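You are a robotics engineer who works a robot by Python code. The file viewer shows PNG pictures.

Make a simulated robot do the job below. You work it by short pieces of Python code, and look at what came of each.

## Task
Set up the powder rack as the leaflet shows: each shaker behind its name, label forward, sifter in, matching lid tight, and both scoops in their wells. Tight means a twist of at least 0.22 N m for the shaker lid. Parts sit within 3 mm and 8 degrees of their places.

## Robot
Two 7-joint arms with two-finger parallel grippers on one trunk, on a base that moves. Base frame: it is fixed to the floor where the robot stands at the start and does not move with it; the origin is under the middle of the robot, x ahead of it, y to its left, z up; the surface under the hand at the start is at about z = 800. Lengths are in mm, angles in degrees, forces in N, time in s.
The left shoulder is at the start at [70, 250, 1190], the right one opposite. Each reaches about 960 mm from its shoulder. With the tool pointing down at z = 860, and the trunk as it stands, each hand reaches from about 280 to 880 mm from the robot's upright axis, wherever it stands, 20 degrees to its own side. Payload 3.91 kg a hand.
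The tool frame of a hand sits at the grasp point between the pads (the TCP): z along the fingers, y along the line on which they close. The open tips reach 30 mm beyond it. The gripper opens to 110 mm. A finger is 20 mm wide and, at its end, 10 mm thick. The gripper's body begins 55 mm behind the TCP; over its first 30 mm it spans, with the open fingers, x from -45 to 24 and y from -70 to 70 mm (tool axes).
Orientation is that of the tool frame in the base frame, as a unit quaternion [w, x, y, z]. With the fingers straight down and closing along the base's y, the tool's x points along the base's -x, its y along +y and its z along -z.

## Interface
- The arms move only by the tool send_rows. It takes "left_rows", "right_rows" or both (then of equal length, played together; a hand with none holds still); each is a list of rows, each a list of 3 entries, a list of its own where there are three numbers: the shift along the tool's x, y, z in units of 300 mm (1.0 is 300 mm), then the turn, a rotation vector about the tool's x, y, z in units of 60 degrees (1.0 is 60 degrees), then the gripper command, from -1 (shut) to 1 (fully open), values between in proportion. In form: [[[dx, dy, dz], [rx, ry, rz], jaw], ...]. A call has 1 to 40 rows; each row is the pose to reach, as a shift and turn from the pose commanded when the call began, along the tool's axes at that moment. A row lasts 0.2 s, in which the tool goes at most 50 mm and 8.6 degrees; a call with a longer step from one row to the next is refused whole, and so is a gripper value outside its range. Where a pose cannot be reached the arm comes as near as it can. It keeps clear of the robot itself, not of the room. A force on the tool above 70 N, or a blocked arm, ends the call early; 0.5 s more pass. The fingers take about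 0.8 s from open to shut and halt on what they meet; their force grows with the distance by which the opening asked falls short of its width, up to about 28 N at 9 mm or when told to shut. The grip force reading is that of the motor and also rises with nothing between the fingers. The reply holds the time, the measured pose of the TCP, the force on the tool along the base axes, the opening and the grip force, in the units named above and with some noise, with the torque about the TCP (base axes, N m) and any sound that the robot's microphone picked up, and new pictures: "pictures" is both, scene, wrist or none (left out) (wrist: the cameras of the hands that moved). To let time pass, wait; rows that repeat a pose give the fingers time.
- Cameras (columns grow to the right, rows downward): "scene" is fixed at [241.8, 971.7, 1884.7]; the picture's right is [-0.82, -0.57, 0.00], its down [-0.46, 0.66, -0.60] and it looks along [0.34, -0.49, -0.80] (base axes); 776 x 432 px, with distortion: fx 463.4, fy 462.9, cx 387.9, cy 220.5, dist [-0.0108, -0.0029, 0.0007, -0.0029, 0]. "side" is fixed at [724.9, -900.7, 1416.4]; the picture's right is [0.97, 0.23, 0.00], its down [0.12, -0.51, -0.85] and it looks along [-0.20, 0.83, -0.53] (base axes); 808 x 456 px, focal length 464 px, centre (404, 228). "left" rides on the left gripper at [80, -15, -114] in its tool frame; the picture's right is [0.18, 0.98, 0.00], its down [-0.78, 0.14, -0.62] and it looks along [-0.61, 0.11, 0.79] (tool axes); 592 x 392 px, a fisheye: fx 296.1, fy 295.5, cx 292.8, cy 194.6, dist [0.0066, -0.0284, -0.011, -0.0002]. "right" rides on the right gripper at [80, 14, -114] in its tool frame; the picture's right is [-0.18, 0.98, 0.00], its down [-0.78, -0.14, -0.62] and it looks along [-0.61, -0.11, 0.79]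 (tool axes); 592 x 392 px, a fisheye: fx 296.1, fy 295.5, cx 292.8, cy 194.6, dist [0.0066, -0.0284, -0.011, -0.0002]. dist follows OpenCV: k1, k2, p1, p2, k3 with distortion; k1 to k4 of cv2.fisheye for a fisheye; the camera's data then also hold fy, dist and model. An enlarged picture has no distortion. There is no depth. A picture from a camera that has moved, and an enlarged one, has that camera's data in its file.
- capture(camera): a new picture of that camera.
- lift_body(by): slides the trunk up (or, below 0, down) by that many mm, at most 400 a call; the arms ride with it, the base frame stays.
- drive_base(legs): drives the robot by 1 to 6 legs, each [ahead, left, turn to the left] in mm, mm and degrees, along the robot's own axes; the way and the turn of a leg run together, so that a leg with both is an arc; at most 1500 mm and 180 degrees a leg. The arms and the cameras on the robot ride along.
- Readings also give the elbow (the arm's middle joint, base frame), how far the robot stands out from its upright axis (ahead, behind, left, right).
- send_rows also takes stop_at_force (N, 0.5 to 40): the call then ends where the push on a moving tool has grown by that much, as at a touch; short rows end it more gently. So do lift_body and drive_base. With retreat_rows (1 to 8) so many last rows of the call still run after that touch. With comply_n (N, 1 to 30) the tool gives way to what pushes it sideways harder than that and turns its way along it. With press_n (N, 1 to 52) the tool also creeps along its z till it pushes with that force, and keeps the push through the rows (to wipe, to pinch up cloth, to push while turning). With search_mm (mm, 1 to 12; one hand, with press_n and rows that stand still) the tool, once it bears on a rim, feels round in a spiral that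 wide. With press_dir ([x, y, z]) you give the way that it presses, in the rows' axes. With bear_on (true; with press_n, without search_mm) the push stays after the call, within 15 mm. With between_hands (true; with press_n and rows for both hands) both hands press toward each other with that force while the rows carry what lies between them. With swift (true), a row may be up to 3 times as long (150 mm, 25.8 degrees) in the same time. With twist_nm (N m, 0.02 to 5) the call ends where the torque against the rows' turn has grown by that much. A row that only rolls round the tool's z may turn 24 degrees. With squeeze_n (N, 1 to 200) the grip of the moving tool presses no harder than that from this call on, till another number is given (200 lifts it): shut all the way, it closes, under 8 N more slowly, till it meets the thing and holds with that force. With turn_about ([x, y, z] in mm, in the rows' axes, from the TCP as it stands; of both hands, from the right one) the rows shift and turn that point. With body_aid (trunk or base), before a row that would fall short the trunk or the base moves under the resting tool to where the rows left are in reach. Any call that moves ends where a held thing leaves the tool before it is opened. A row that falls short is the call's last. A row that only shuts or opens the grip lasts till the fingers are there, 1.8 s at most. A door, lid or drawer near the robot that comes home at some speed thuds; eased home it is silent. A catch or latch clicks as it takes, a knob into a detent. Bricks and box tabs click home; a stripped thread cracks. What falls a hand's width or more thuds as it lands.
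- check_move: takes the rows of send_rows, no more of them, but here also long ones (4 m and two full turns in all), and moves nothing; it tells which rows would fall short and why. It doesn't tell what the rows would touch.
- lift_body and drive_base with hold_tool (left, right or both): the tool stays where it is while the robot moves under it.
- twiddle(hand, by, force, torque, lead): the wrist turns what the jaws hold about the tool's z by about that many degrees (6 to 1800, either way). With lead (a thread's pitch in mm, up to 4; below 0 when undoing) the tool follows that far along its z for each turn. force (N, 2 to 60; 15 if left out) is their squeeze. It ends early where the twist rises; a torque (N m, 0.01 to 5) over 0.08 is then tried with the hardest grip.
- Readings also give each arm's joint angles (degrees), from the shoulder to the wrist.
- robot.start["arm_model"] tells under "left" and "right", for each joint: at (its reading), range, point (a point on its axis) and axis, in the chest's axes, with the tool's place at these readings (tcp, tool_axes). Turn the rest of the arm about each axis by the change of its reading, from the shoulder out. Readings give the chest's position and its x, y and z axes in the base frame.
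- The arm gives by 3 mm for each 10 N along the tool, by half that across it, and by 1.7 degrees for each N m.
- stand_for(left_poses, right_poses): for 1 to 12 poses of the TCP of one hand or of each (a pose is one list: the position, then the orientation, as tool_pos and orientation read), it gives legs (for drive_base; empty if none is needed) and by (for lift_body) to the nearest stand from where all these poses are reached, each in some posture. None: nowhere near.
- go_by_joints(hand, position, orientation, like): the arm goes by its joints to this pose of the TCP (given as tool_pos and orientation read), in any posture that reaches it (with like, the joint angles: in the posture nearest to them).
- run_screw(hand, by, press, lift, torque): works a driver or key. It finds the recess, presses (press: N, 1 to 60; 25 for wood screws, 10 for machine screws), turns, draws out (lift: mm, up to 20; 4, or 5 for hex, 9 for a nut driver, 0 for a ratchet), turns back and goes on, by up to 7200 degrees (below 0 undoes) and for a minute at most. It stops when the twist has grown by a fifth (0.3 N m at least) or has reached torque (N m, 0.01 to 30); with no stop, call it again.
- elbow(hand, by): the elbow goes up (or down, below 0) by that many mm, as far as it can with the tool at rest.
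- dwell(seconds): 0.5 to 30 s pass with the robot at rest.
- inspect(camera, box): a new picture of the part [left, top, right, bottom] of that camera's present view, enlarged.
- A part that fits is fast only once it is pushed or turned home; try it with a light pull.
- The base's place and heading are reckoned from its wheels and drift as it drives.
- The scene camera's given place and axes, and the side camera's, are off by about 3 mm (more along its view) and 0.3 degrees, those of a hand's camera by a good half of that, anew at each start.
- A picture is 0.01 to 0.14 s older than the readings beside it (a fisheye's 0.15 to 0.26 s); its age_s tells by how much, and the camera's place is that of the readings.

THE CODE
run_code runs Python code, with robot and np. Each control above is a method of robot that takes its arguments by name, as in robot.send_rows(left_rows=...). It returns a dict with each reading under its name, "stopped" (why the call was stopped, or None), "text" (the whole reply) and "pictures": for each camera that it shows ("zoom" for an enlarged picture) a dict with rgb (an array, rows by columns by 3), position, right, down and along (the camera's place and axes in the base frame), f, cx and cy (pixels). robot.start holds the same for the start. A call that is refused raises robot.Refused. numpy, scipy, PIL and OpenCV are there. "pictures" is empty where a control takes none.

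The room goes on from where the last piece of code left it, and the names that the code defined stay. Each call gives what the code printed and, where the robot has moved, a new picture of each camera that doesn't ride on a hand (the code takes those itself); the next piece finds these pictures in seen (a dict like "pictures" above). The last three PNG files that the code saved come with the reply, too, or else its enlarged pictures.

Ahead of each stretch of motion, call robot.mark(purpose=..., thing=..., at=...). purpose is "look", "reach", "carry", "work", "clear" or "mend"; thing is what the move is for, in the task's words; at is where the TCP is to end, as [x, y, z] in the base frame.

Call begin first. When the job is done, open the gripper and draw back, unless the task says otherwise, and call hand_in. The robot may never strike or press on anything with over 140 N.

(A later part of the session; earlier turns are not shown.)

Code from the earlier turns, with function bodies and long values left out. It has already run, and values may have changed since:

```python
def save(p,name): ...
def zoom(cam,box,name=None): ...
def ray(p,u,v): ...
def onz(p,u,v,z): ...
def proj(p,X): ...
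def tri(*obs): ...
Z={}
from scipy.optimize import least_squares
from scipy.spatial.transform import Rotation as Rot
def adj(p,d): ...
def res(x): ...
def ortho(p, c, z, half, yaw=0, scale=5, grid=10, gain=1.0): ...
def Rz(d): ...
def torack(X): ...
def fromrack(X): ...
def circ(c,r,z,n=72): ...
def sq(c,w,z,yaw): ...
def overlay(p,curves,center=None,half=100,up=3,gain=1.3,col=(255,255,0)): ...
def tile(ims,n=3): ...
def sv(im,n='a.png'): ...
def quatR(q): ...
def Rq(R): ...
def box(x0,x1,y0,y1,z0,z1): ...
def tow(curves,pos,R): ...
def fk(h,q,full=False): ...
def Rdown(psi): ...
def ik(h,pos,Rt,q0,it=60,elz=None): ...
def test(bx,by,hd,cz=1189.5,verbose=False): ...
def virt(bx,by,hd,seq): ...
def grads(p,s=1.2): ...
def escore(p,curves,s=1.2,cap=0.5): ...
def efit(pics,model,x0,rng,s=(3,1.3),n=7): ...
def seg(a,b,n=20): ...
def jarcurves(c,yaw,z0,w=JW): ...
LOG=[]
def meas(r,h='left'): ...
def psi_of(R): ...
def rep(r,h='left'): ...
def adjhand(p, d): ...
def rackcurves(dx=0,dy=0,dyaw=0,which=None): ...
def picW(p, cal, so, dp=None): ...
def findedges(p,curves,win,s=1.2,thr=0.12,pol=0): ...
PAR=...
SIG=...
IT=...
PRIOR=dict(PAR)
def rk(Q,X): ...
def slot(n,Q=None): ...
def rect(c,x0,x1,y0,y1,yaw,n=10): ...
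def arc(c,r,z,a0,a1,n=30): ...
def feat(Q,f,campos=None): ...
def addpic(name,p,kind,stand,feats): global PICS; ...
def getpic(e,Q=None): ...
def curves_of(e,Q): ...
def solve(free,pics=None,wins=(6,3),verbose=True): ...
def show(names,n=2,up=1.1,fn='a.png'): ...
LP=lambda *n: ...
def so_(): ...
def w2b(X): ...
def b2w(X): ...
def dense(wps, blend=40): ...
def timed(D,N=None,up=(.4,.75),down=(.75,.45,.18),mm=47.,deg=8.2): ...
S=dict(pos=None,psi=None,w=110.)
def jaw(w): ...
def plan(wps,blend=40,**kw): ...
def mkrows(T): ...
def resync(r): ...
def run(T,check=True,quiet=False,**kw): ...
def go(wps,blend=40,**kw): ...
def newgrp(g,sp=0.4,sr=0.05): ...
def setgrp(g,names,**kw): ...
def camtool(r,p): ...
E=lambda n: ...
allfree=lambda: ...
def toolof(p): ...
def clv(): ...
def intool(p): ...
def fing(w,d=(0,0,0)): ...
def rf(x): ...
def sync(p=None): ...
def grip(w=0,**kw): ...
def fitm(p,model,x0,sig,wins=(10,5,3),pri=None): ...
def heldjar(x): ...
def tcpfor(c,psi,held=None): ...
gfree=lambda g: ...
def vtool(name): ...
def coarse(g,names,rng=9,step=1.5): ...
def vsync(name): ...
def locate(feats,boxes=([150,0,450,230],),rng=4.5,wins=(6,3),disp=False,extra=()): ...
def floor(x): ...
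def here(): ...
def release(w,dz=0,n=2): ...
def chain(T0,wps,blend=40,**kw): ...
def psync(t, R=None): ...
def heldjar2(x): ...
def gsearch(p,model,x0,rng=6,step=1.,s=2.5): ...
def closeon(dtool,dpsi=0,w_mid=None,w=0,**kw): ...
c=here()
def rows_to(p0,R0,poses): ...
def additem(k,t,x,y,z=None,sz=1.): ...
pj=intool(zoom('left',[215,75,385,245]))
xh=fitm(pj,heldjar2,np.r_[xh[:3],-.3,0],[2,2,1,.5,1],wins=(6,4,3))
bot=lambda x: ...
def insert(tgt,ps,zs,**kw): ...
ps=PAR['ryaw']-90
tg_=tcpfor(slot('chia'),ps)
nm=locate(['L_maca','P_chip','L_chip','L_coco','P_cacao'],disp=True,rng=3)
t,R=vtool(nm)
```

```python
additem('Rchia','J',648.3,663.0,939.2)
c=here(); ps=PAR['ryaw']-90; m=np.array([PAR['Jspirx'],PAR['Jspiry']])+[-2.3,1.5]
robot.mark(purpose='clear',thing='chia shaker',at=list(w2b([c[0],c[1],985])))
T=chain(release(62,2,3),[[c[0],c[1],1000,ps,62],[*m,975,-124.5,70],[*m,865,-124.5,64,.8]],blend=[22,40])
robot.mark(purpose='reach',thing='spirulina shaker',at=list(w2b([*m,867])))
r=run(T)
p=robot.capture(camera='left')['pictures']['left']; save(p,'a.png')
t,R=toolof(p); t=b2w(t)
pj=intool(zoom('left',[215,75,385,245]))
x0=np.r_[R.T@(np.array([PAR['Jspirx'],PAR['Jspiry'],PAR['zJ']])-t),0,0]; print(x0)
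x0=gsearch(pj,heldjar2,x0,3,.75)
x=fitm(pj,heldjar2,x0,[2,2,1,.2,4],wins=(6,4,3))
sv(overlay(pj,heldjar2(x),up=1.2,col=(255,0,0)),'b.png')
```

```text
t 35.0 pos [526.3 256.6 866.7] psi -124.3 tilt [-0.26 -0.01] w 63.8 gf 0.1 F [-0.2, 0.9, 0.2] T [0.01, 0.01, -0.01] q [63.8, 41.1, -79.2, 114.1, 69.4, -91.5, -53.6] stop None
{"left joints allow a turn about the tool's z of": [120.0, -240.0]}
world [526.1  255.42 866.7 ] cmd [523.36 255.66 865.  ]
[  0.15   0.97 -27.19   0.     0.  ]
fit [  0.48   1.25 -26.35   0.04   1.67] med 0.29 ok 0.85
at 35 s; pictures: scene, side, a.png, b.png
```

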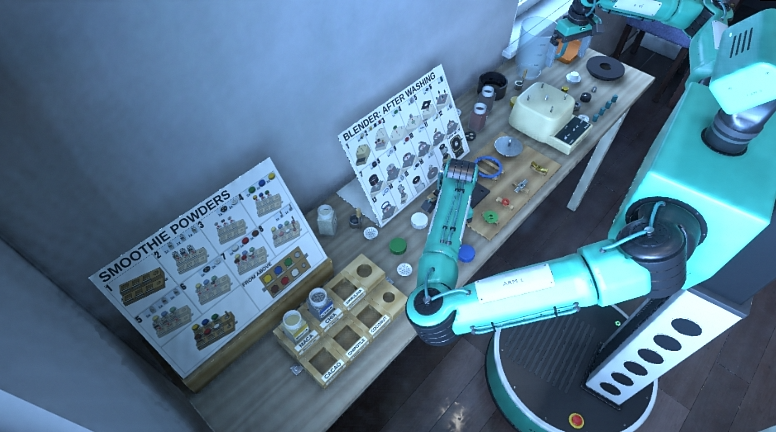

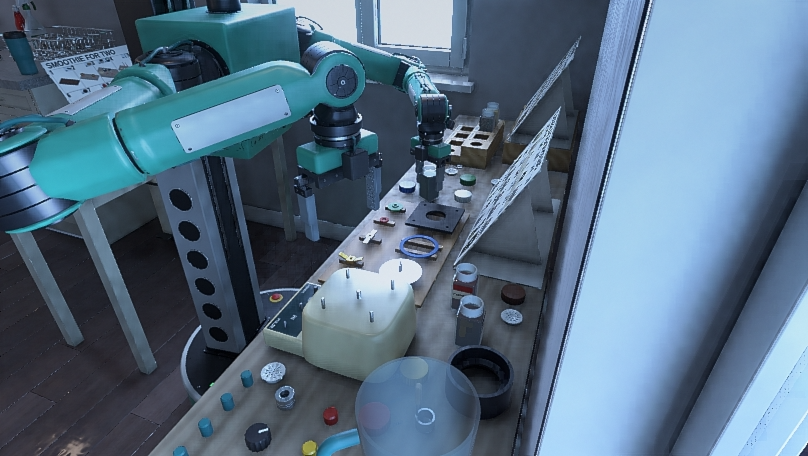

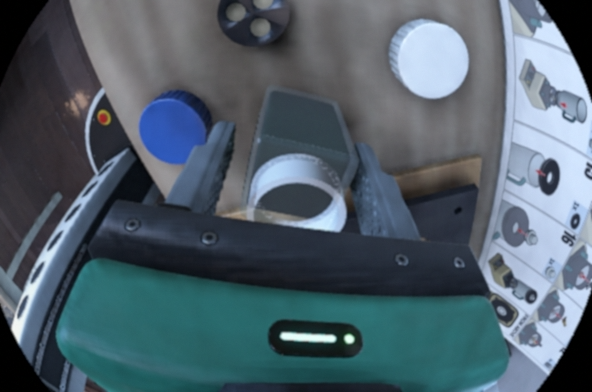

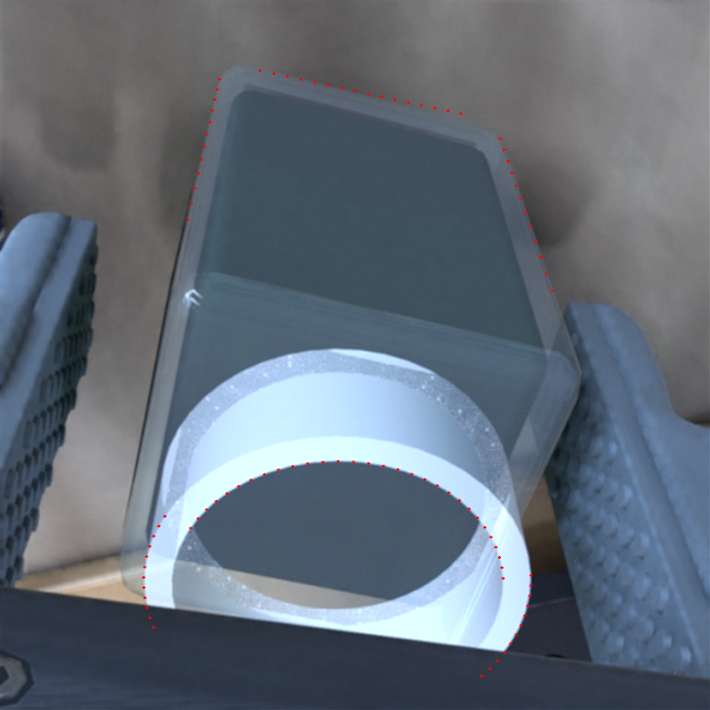

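```python
a,b=onz(pj,250/1.2,68/1.2,64.5),onz(pj,480/1.2,118/1.2,64.5); yaw=np.degrees(np.arctan2(-(b-a)[0],(b-a)[1])); print(a,b,yaw)
tj=np.array([PAR['Jspirx'],PAR['Jspiry'],PAR['zJ']])-Rdown(-124.5)@x[:3]; psync(tj)
closeon([x[0],x[1],0],-yaw,58)
pj=intool(zoom('left',[215,75,385,245])); xh=fitm(pj,heldjar2,[0,0,-26.3,-.3,0],[2,2,1,.3,1],wins=(8,5,3))
sv(overlay(pj,heldjar2(xh),up=1.2,col=(255,0,0)),'b.png')
assert 44<LOG[-1]['left_width']<47
HELD=np.array([xh[0]-.2,xh[1],0])
ps=PAR['ryaw']-90; t=np.array(tcpfor(slot('spir'),ps))+[2,0]; c=here()
robot.mark(purpose='carry',thing='spirulina shaker',at=list(w2b([*t,913])))
go([[c[0],c[1],930,-125,0],[t[0]-30,t[1]-90,975,ps-3,0],[*t,975,ps,0],[*t,947,ps,0,.5]],blend=[40,40,20])
nm=locate(LP('chip')+['L_chia','P_coco','L_coco','Rchia'],disp=True,extra=['Rchiax','Rchiay','Rchiaz'])
```

```text
[ 23.49 -15.59  64.5 ] [22.31 20.99 64.5 ] 1.8531314494846027
psync [ 1.   -1.18  1.36]
t 36.2 pos [529.8 257.5 866.7] psi -126.0 tilt [-0.21  0.15] w 46.2 gf 27.7 F [-0.9, -0.2, -0.6] T [0.02, 0.0, -0.03] q [64.0, 40.9, -79.3, 113.7, 69.5, -91.5, -55.5] stop None
{"left joints allow a turn about the tool's z of": [120.0, -240.0]}
world [529.59 256.32 866.7 ] cmd [525.66 254.16 866.36]
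fit [ -1.3   -0.27 -26.76  -0.02   0.85] med 0.42 ok 0.80
t 39.8 pos [641.6 592.7 944.7] psi -97.9 tilt [ 0.15 -0.17] w 46.2 gf 27.1 F [-0.1, -0.3, -1.0] T [0.01, 0.01, -0.03] q [69.5, 63.6, -69.5, 85.9, 81.0, -91.0, -77.3] stop None
{"left joints allow a turn about the tool's z of": [90.0, -250.0]}
world [641.33 591.54 944.7 ] cmd [639.93 589.23 947.  ]
coarse [0.77 0.   0.  ]
{'ng5_0': -0.16, 'ng5_1': -0.21, 'ng5_2': -0.66, 'ng5_3': -0.02, 'ng5_4': -0.03, 'ng5_5': 0.01, 'Rchiax': 648.63, 'Rchiay': 661.9, 'Rchiaz': 938.79}
{'g5_0': (0.26, 0.86)}
['g5_0'] tool [639.53 589.1  943.76] psi -97.78 tilt [ 0.11 -0.22]
at 40 s; pictures: scene, side, b.png, a.png
```

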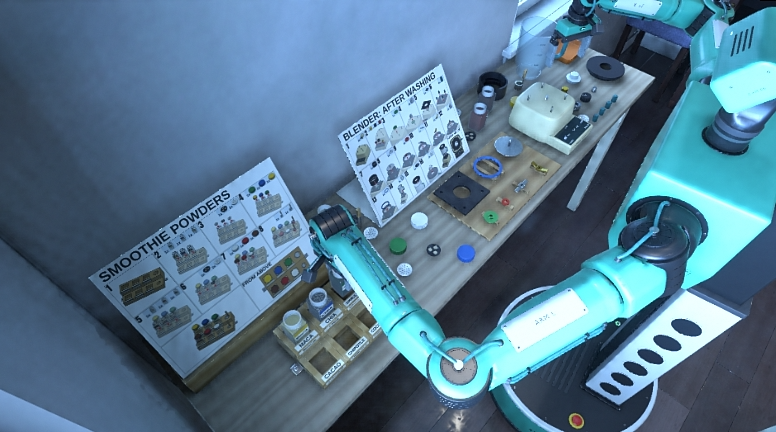

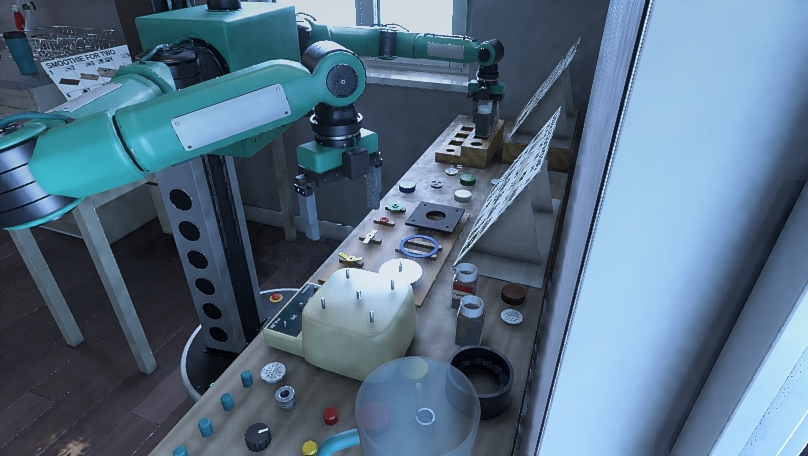

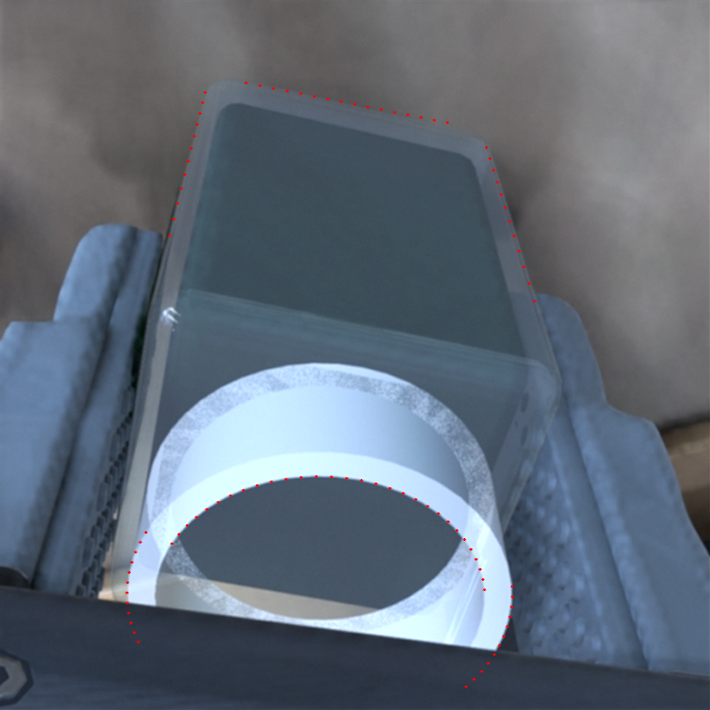

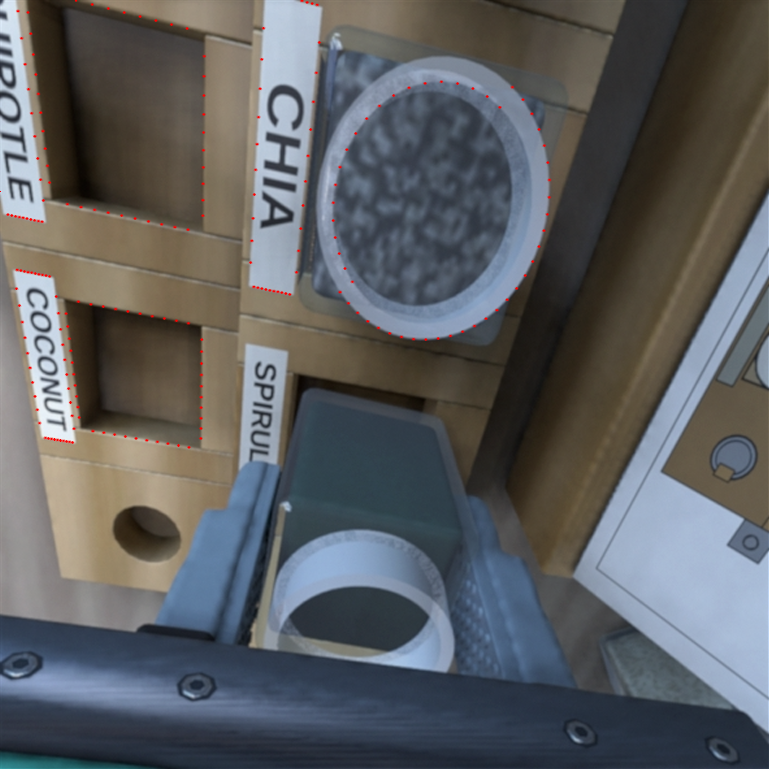

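```python
zj=zoom('left',[240,75,360,195]); pj=intool(zj)
def edgeline(p,z,x0,y=15):
    m=lambda x:[seg([x[0],-y,z],[x[0],y,z],30)@Rz(x[1]).T]
    xs=max(np.arange(x0-1.5,x0+1.6,.25),key=lambda a:escore(p,m([a,0]),2,cap=.3))
    return fitm(p,m,[xs,0],[3,6],wins=(6,3)),m
for p_,dx in((pj,-1.3),(intool(Z['o1']),-1.2)):
    a,m1=edgeline(p_,64.5,22.3+dx); b,m2=edgeline(p_,60,19.8+dx,13)
sv(tile([ortho(pj,[0,0],64.5,35,0,9,gain=1.6),ortho(intool(Z['o1']),[0,0],65.4,35,0,9,gain=1.6)],2))
```

```text
fit [20.8   2.75] med 0.15 ok 1.00
fit [18.7   2.76] med 0.13 ok 1.00
fit [21.32 -0.06] med 0.06 ok 1.00
fit [19.13 -0.23] med 0.25 ok 0.30
at 40 s; pictures: a.png
```

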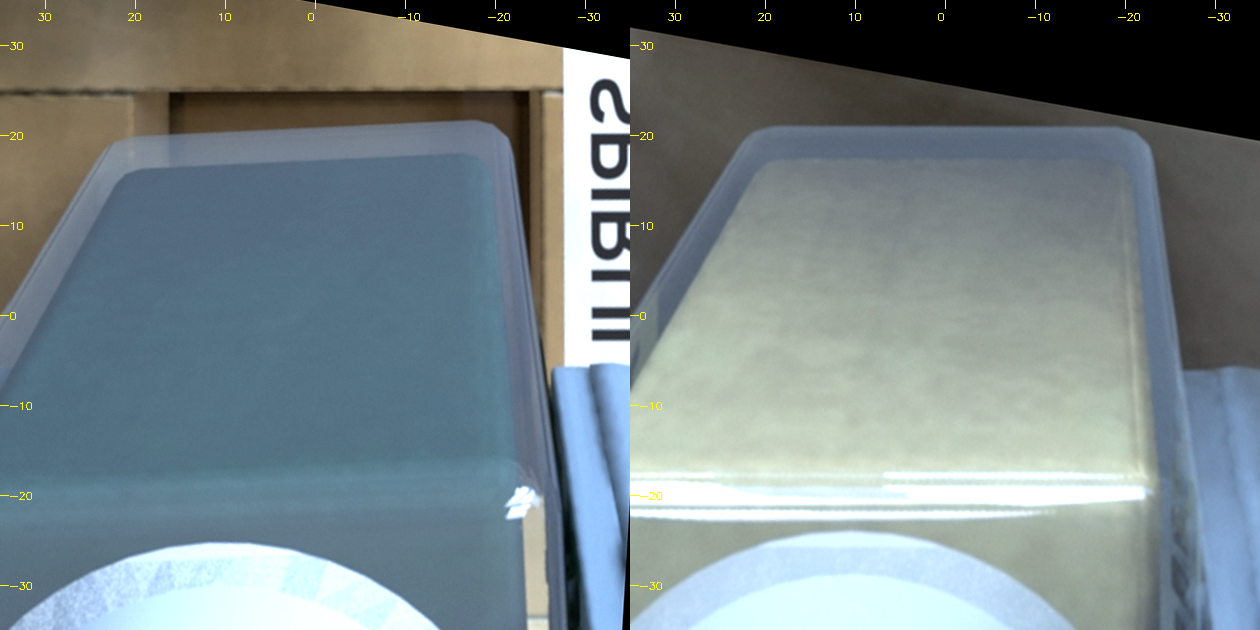

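```python
t,R=vtool(nm); psync(t,R)
pj=intool(zoom('left',[215,75,385,245])); xh=fitm(pj,heldjar2,[-1.3,-.3,-26.7,-.1,2.75],[2,2,1,.2,.1],wins=(5,3))
HELD=np.array([xh[0]-.1,xh[1],0]); ps=PAR['ryaw']-90+2.75-.2; tg_=tcpfor(slot('spir'),ps); print(tg_)
r=insert(tg_,ps,[942,939,935,930,925,920,915.5,912.5,910.5],stop_at_force=10)
nm=locate(['L_chia','P_chip','L_coco','P_coco','ws'],disp=True,rng=3)
t,R=vtool(nm); print('rim',t+R@xh[:3])
```

```text
psync [-0.4  -0.13 -3.24]
rot err [-0.22 -0.11  0.25]
fit [ -1.41  -0.22 -26.6   -0.06   2.76] med 0.36 ok 0.80
[np.float64(637.8192595145977), np.float64(589.2675318068447)]
t 41.8 pos [640.  593.4 912.4] psi -95.2 tilt [-0.01 -0.32] w 46.2 gf 27.5 F [0.5, -1.4, 2.3] T [0.05, -0.01, -0.03] q [66.4, 63.3, -69.8, 85.1, 80.0, -87.7, -75.2] stop None
{"left joints allow a turn about the tool's z of": [90.0, -250.0]}
world [639.73 592.24 912.4 ] cmd [637.82 589.27 910.5 ]
coarse [ 0.67  0.   -1.5 ]
{'ng6_0': 0.37, 'ng6_1': -0.59, 'ng6_2': 2.38, 'ng6_3': -0.07, 'ng6_4': 0.05, 'ng6_5': -0.0}
{'g6_0': (0.28, 0.76)}
['g6_0'] tool [638.07 589.7  913.98] psi -95.26 tilt [ 0.12 -0.34]
rim [637.66 588.47 940.58]
at 42 s; pictures: scene, side, a.png
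```

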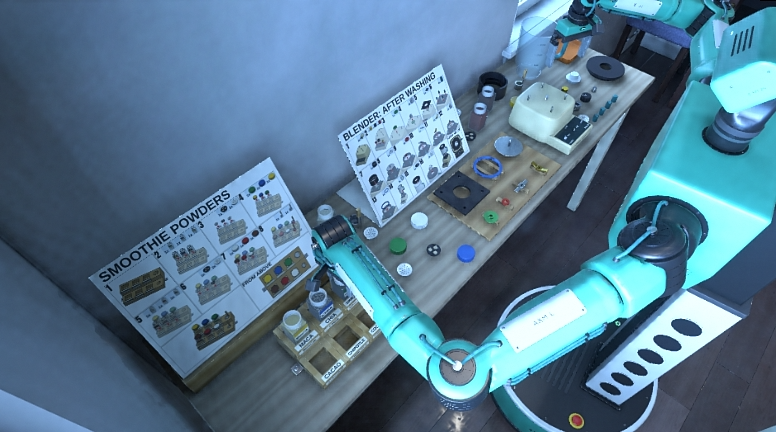

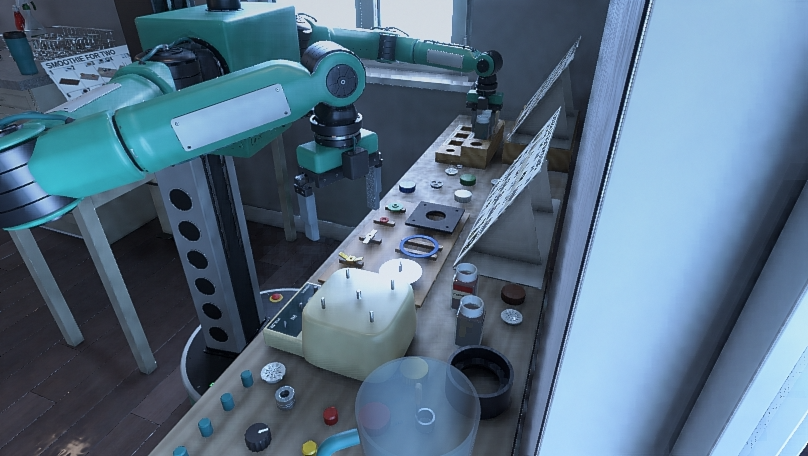

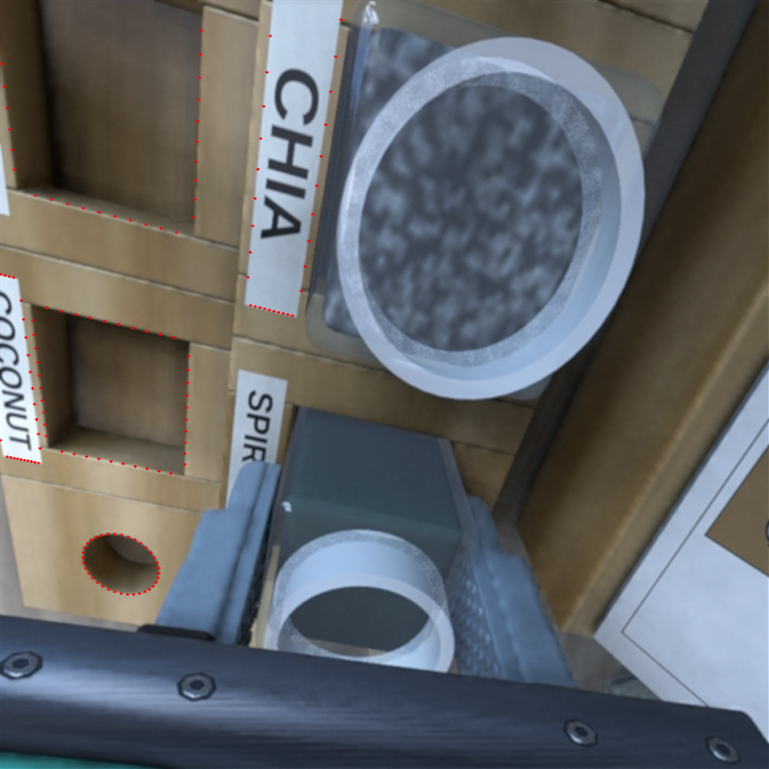

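```python
additem('Rspir','J',637.7,588.4,939.0)
def gboxes(w,side=-1):
    h=w/2; B=[]
    for s in(-1,1):
        for x,y0,y1,z0,z1 in[(10,h,h+10,6,30),(10.5,h,h+17,-45,6),(13,h-3,h+17,-62,-40)]:
            B.append([-x,x,min(s*y0,s*y1),max(s*y0,s*y1),z0,z1])
    B+=[[-24,24,-62,62,-112,-55],[-45,-20,-28,28,-115,-62],[-42,42,-42,42,-170,-105],[-62,62,-62,62,-240,-150],[68,112,side*16-20,side*16+20,-148,-102],[30,80,-20,20,-145,-118]]
    return B
pd=adj(zoom('side',[280,90,400,250]),np.array([PAR['cd%d'%i] for i in range(6)]))
pr,Rr=meas(LOG[-1],'right')
sv(overlay(pd,tow([c for b in gboxes(110,1) for c in box(*b)],b2w(pr),Rr),center=b2w(pr)+[0,0,90],half=230,up=2.2,gain=1.5),'a.png')
pw3=adj(zoom('side',[495,300,530,332]),np.array([PAR['cd%d'%i] for i in range(6)]))
def sif(x): 
    a=np.degrees(np.arctan2(pw3['position'][1]-x[1],pw3['position'][0]-x[0]))
    return [circ(x,19.9,811.2,60),arc(x,19.9,811.2-x[2],a-60,a+60),arc(x,x[3],800.8,a-40,a+40)]
x0=gsearch(pw3,sif,np.array([771.3,-203.4,2.5,16.5]),3,.5)
x=fitm(pw3,sif,x0,[2,2,1,2],wins=(8,5))
sv(overlay(pw3,sif(x),up=1.5,gain=1.8,col=(255,0,0)),'b.png')
```

```text
fit [ 771.85 -204.19    2.03   15.28] med 0.23 ok 1.00
at 42 s; pictures: a.png, b.png
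```

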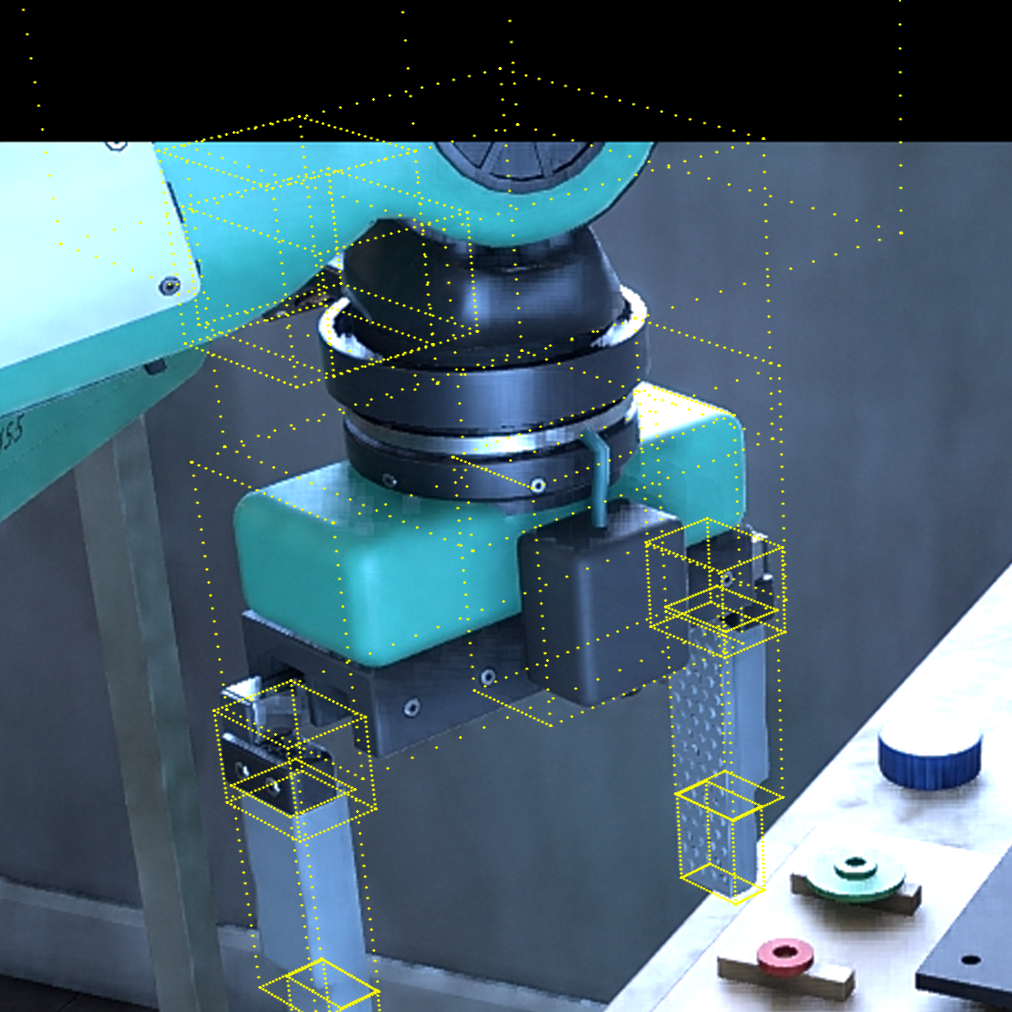

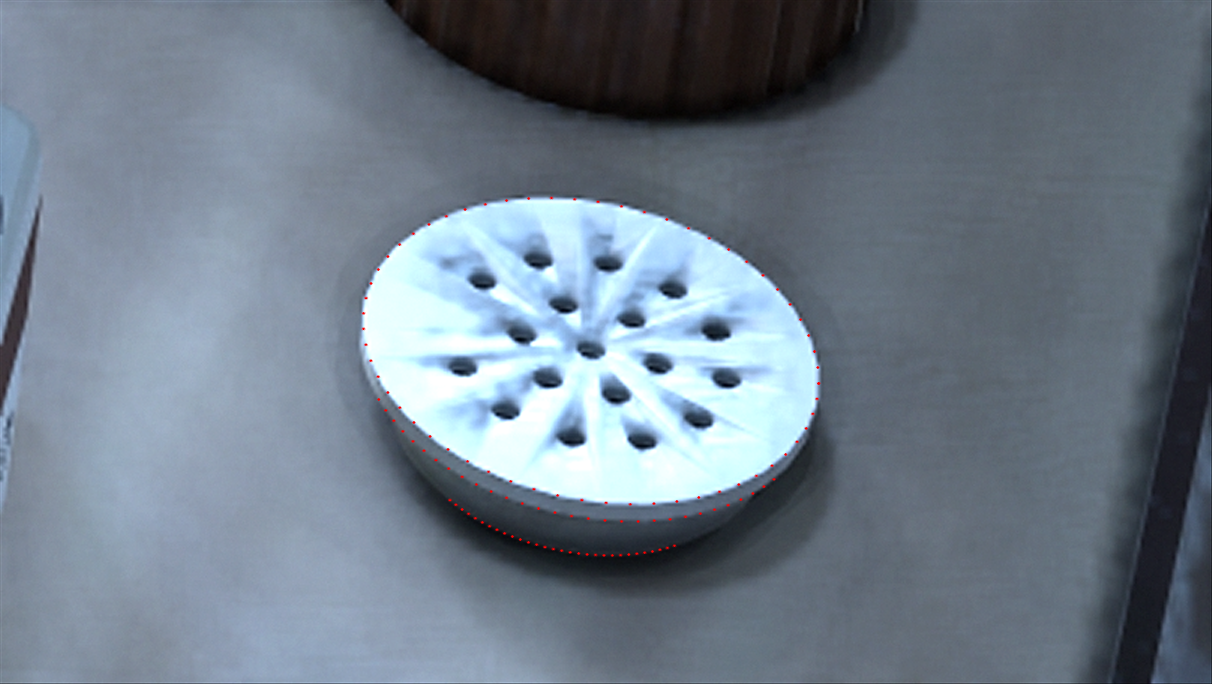

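```python
c=here(); ps=S['psi']+so_()[2]; m=np.array([PAR['W1x'],PAR['W1y']])+[-1.5,0]
robot.mark(purpose='clear',thing='spirulina shaker',at=list(w2b([c[0],c[1],985])))
T=chain(release(62,2.5,3),[[c[0],c[1],998,ps,62],[*m,960,ps,56],[*m,855,ps,54,.8]],blend=[20,50])
robot.mark(purpose='reach',thing='white sifter',at=list(w2b([*m,837])))
r=run(T)
p=robot.capture(camera='left')['pictures']['left']; save(p,'b.png')
nm=locate(['W1','ws','L_coco','P_coco'],disp=True)
```

```text
t 45.2 pos [564.3 431.7 857.9] psi -95.1 tilt [-0.25 -0.07] w 54.4 gf 0.2 F [0.2, -0.3, -2.0] T [-0.01, -0.01, 0.02] q [61.0, 59.2, -74.9, 107.3, 73.2, -84.7, -48.3] stop None
{"left joints allow a turn about the tool's z of": [120.0, -220.0]}
world [564.06 430.52 857.9 ] cmd [562.99 427.75 855.  ]
coarse [0.36 0.   0.  ]
{'ng7_0': -0.6, 'ng7_1': 0.52, 'ng7_2': -0.32, 'ng7_3': 0.01, 'ng7_4': 0.01, 'ng7_5': -0.01}
{'g7_0': (0.23, 0.4)}
['g7_0'] tool [561.6  429.05 858.46] psi -95.13 tilt [-0.13 -0.07]
at 45 s; pictures: scene, side, b.png, a.png
```

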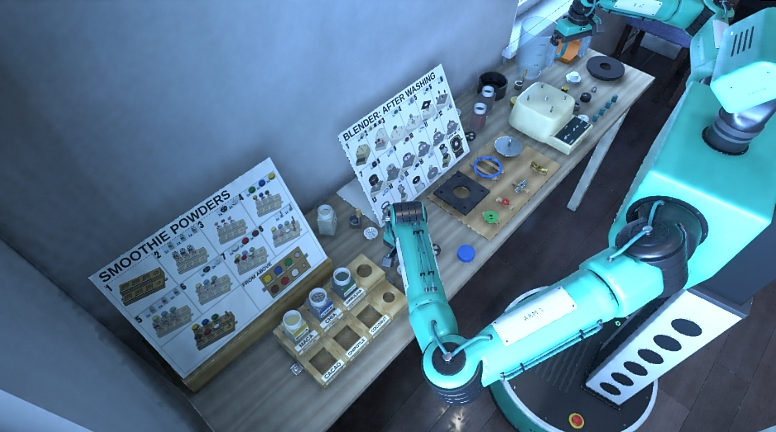

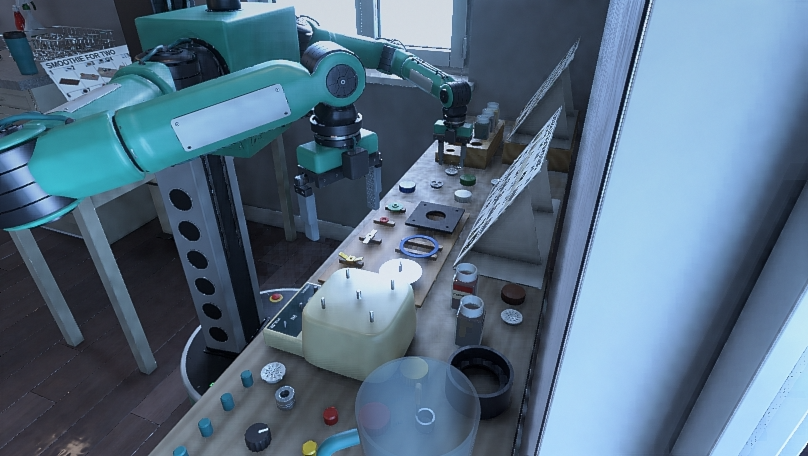

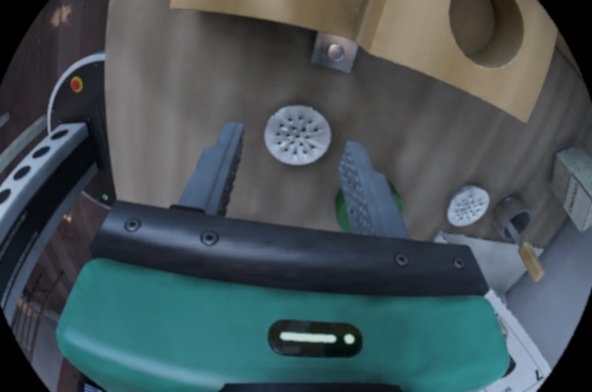

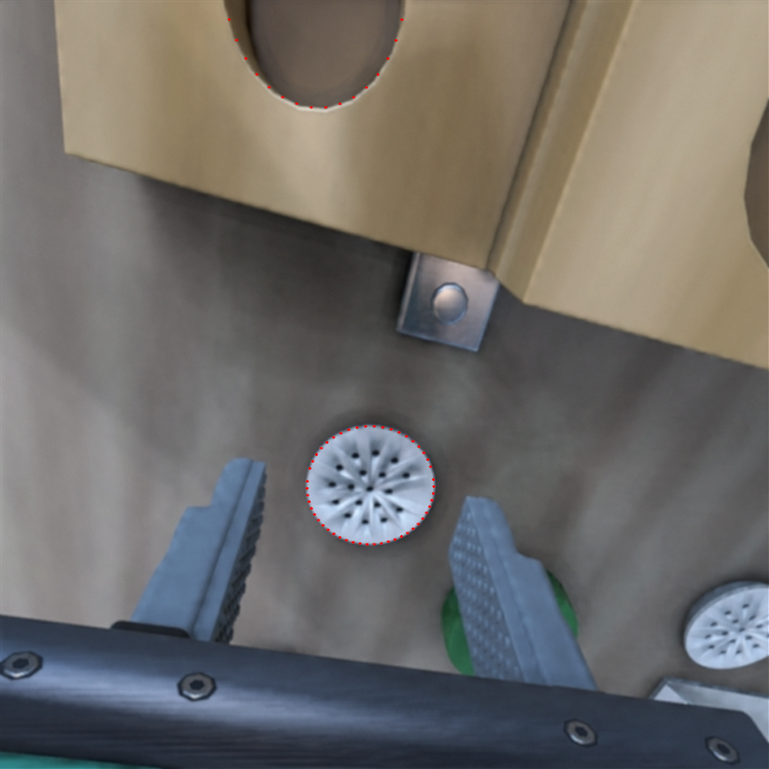

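```python
def sifm(x):
    # top face of a sifter in the tool frame: centre, then tilt about tool x and y
    R=Rot.from_rotvec(np.radians([x[3],x[4],0])).as_matrix()
    return [C@R.T+x[:3] for C in [arc([0,0],19.88,0,100,260,40),arc([0,0],19.88,2.0,-70,70,30)]]
nm=locate([['W1'],['W2','wl']],boxes=([250,85,350,185],[400,0,560,250]),disp=True)
t,R=vtool(nm); psync(t,R)
m=[PAR['W1x'],PAR['W1y']]; ps=S['psi']+so_()[2]
r=run([[*m,851,ps,54],[*m,843,ps,52],[*m,838.5,ps,50],[*m,836.7,ps,50]])
ps_=intool(zoom('left',[235,100,355,220])); xs=fitm(ps_,sifm,[0,0,25.5,0,0],[2,2,2,.2,.2],wins=(12,6,3))
sv(overlay(ps_,sifm(xs)+fing(50),up=1.3,col=(255,0,0)),'b.png')
```

```text
coarse [ 0.71 -1.5   0.  ]
{'ng8_0': -0.59, 'ng8_1': 0.3, 'ng8_2': -0.53, 'ng8_3': 0.05, 'ng8_4': 0.05, 'ng8_5': -0.01}
{'g8_0': (0.5, 1.0), 'g8_1': (0.25, 1.0)}
['g8_0', 'g8_1'] tool [561.53 428.9  858.2 ] psi -95.14 tilt [-0.17 -0.03]
psync [-1.46  1.15  3.2 ]
rot err [-0.03  0.17  0.35]
t 46.3 pos [566.9 430.  837.5] psi -95.1 tilt [-0.41 -0.06] w 49.6 gf 0.1 F [0.3, -0.4, -0.2] T [0.0, 0.01, 0.01] q [59.5, 58.0, -75.5, 105.4, 71.8, -82.9, -48.8] stop None
{"left joints allow a turn about the tool's z of": [120.0, -240.0]}
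world [566.66 428.83 837.5 ] cmd [564.49 427.75 836.7 ]
fit [ 0.61 -1.38 27.07 -0.06  0.01] med 0.24 ok 1.00
at 46 s; pictures: scene, side, a.png, b.png
```

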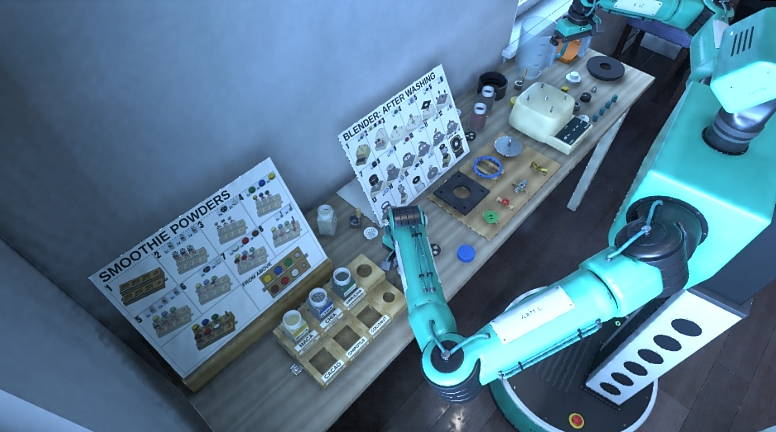

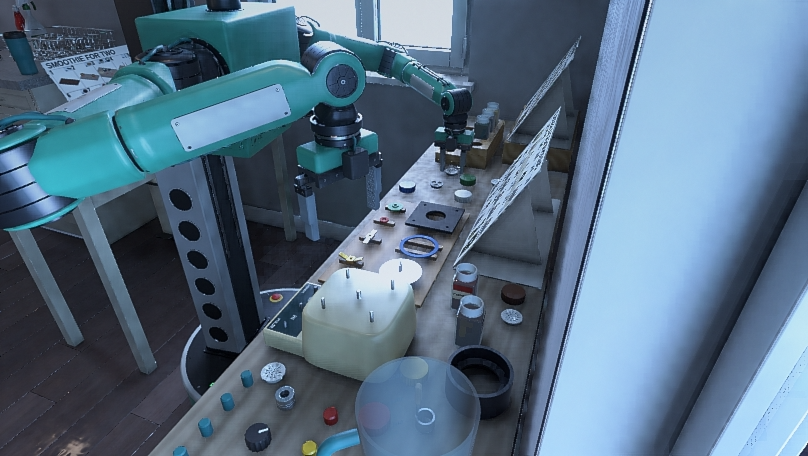

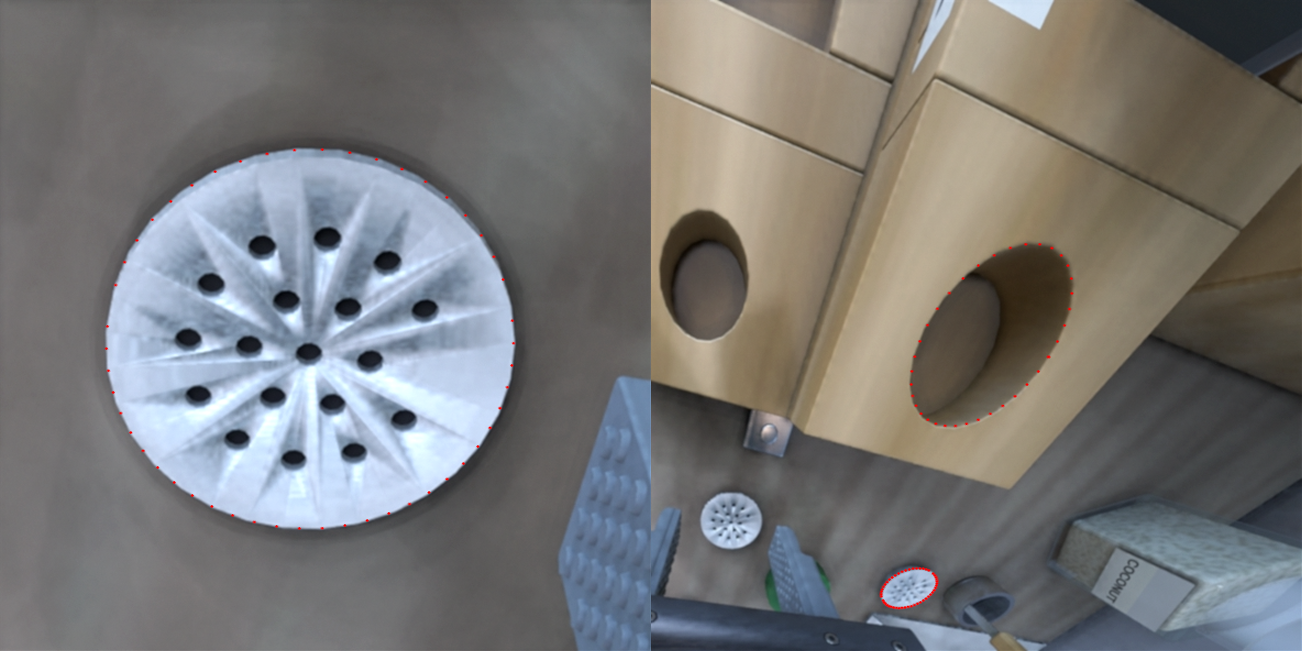

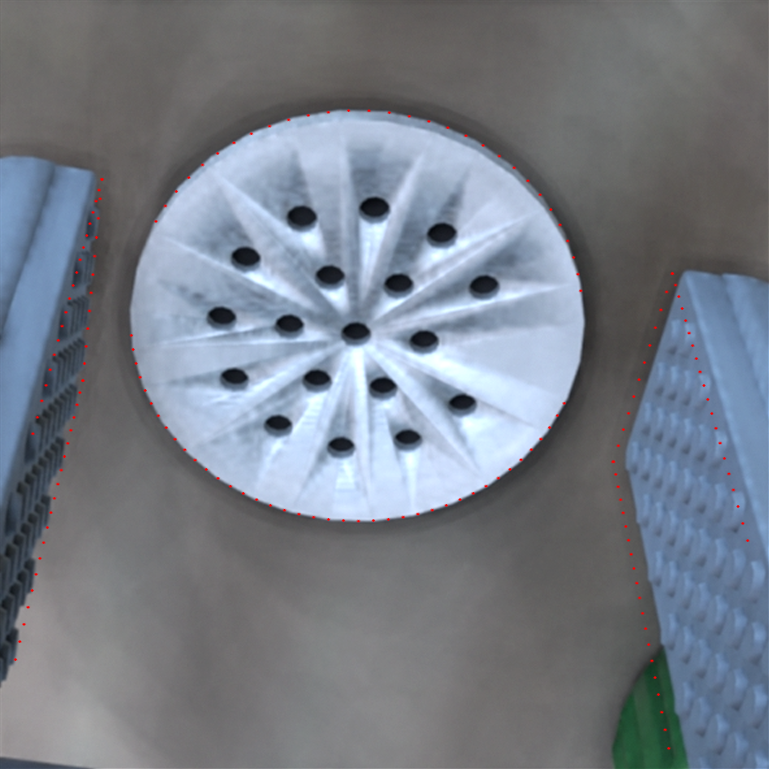

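```python
ps=S['psi']+so_()[2]
psync(np.array([PAR['W1x'],PAR['W1y'],PAR['zS']])-Rdown(ps)@xs[:3])
closeon([0.3,-1.0,1.6],0,46,squeeze_n=14)
ps_=intool(zoom('left',[235,100,355,220])); xs=fitm(ps_,sifm,[0,0,25.5,0,0],[2,2,2,2,2],wins=(12,6,3))
sv(overlay(ps_,sifm(xs)+fing(40),up=1.3,col=(255,0,0)),'b.png')
```

```text
psync [ 1.32 -0.74  1.56]
t 47.5 pos [567.6 429.6 834.6] psi -95.1 tilt [ 0.15 -0.17] w 38.8 gf 13.7 F [-0.7, 0.4, -0.2] T [-0.01, 0.03, -0.01] q [59.2, 58.1, -75.5, 105.5, 71.4, -82.5, -48.7] stop None
{"left joints allow a turn about the tool's z of": [120.0, -240.0]}
world [567.36 428.43 834.6 ] cmd [564.84 427.4  836.66]
fit [ 0.48  0.05 23.63  0.3   0.12] med 0.25 ok 0.99
at 48 s; pictures: scene, side, b.png
```

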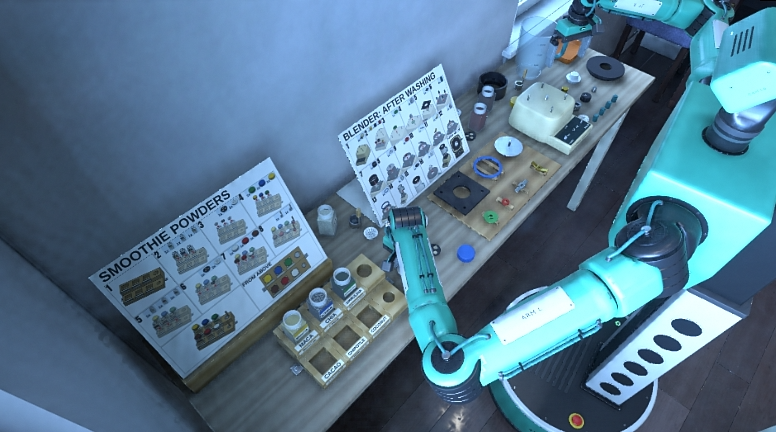

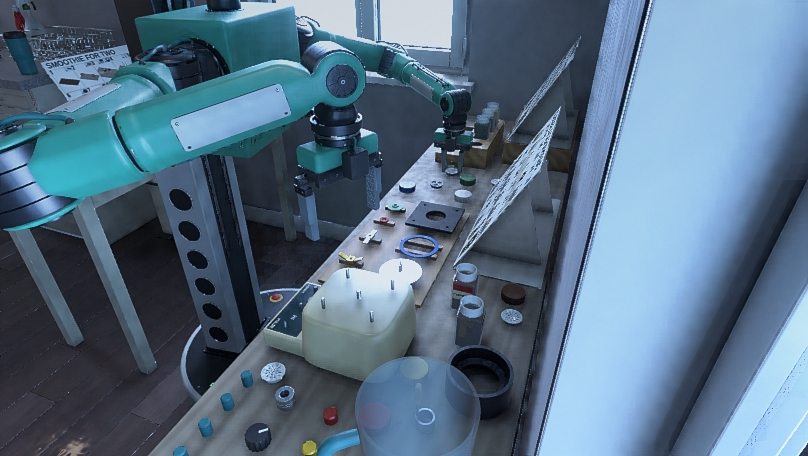

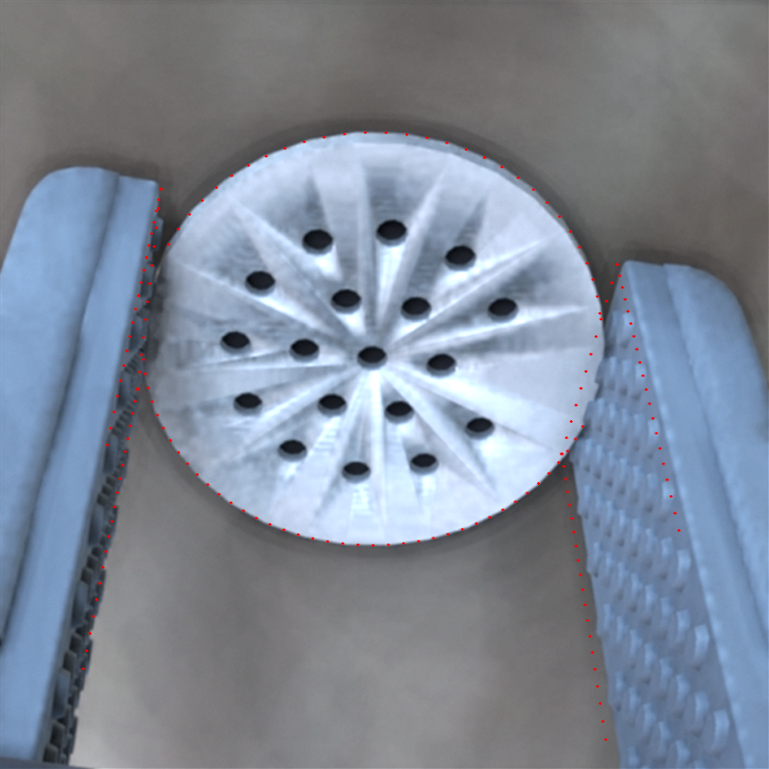

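```python
HELD=np.array([xs[0],xs[1],0]); ps=S['psi']+so_()[2]
psync(np.array([PAR['W1x'],PAR['W1y'],PAR['zS']])-Rdown(ps)@[xs[0],xs[1],24.5])
c=here(); t=np.array(tcpfor([PAR['Rmacax'],PAR['Rmacay']],ps))+[1,-1]
robot.mark(purpose='carry',thing='white sifter',at=list(w2b([*t,968])))
go([[c[0],c[1],900,ps,0],[c[0]+30,c[1]+100,1005,ps,0],[*t,1005,ps,0],[*t,983,ps,0,.5]],blend=[40,50,18])
p=robot.capture(camera='left')['pictures']['left']; save(p,'b.png')
nm=locate(['L_maca','P_cacao','L_cacao','L_chip'],boxes=([120,60,400,260],),disp=True)
```

```text
psync [-0.45 -0.12 -0.97]
t 50.6 pos [660.8 741.  979. ] psi -95.1 tilt [ 0.15 -0.17] w 38.8 gf 13.7 F [-0.6, -0.2, 0.2] T [0.01, 0.0, 0.0] q [73.9, 63.5, -66.8, 62.7, 79.8, -94.1, -97.9] stop None
{"left joints allow a turn about the tool's z of": [70.0, -270.0]}
world [660.5  739.84 979.  ] cmd [660.17 735.34 983.  ]
coarse [ 0.93 -1.5  -3.  ]
{'ng9_0': -0.67, 'ng9_1': -2.25, 'ng9_2': 1.36, 'ng9_3': -0.08, 'ng9_4': 0.03, 'ng9_5': -0.01}
{'g9_0': (0.23, 1.0)}
['g9_0'] tool [658.83 736.76 979.97] psi -95.10 tilt [ 0.02 -0.14]
at 51 s; pictures: scene, side, b.png, a.png
```

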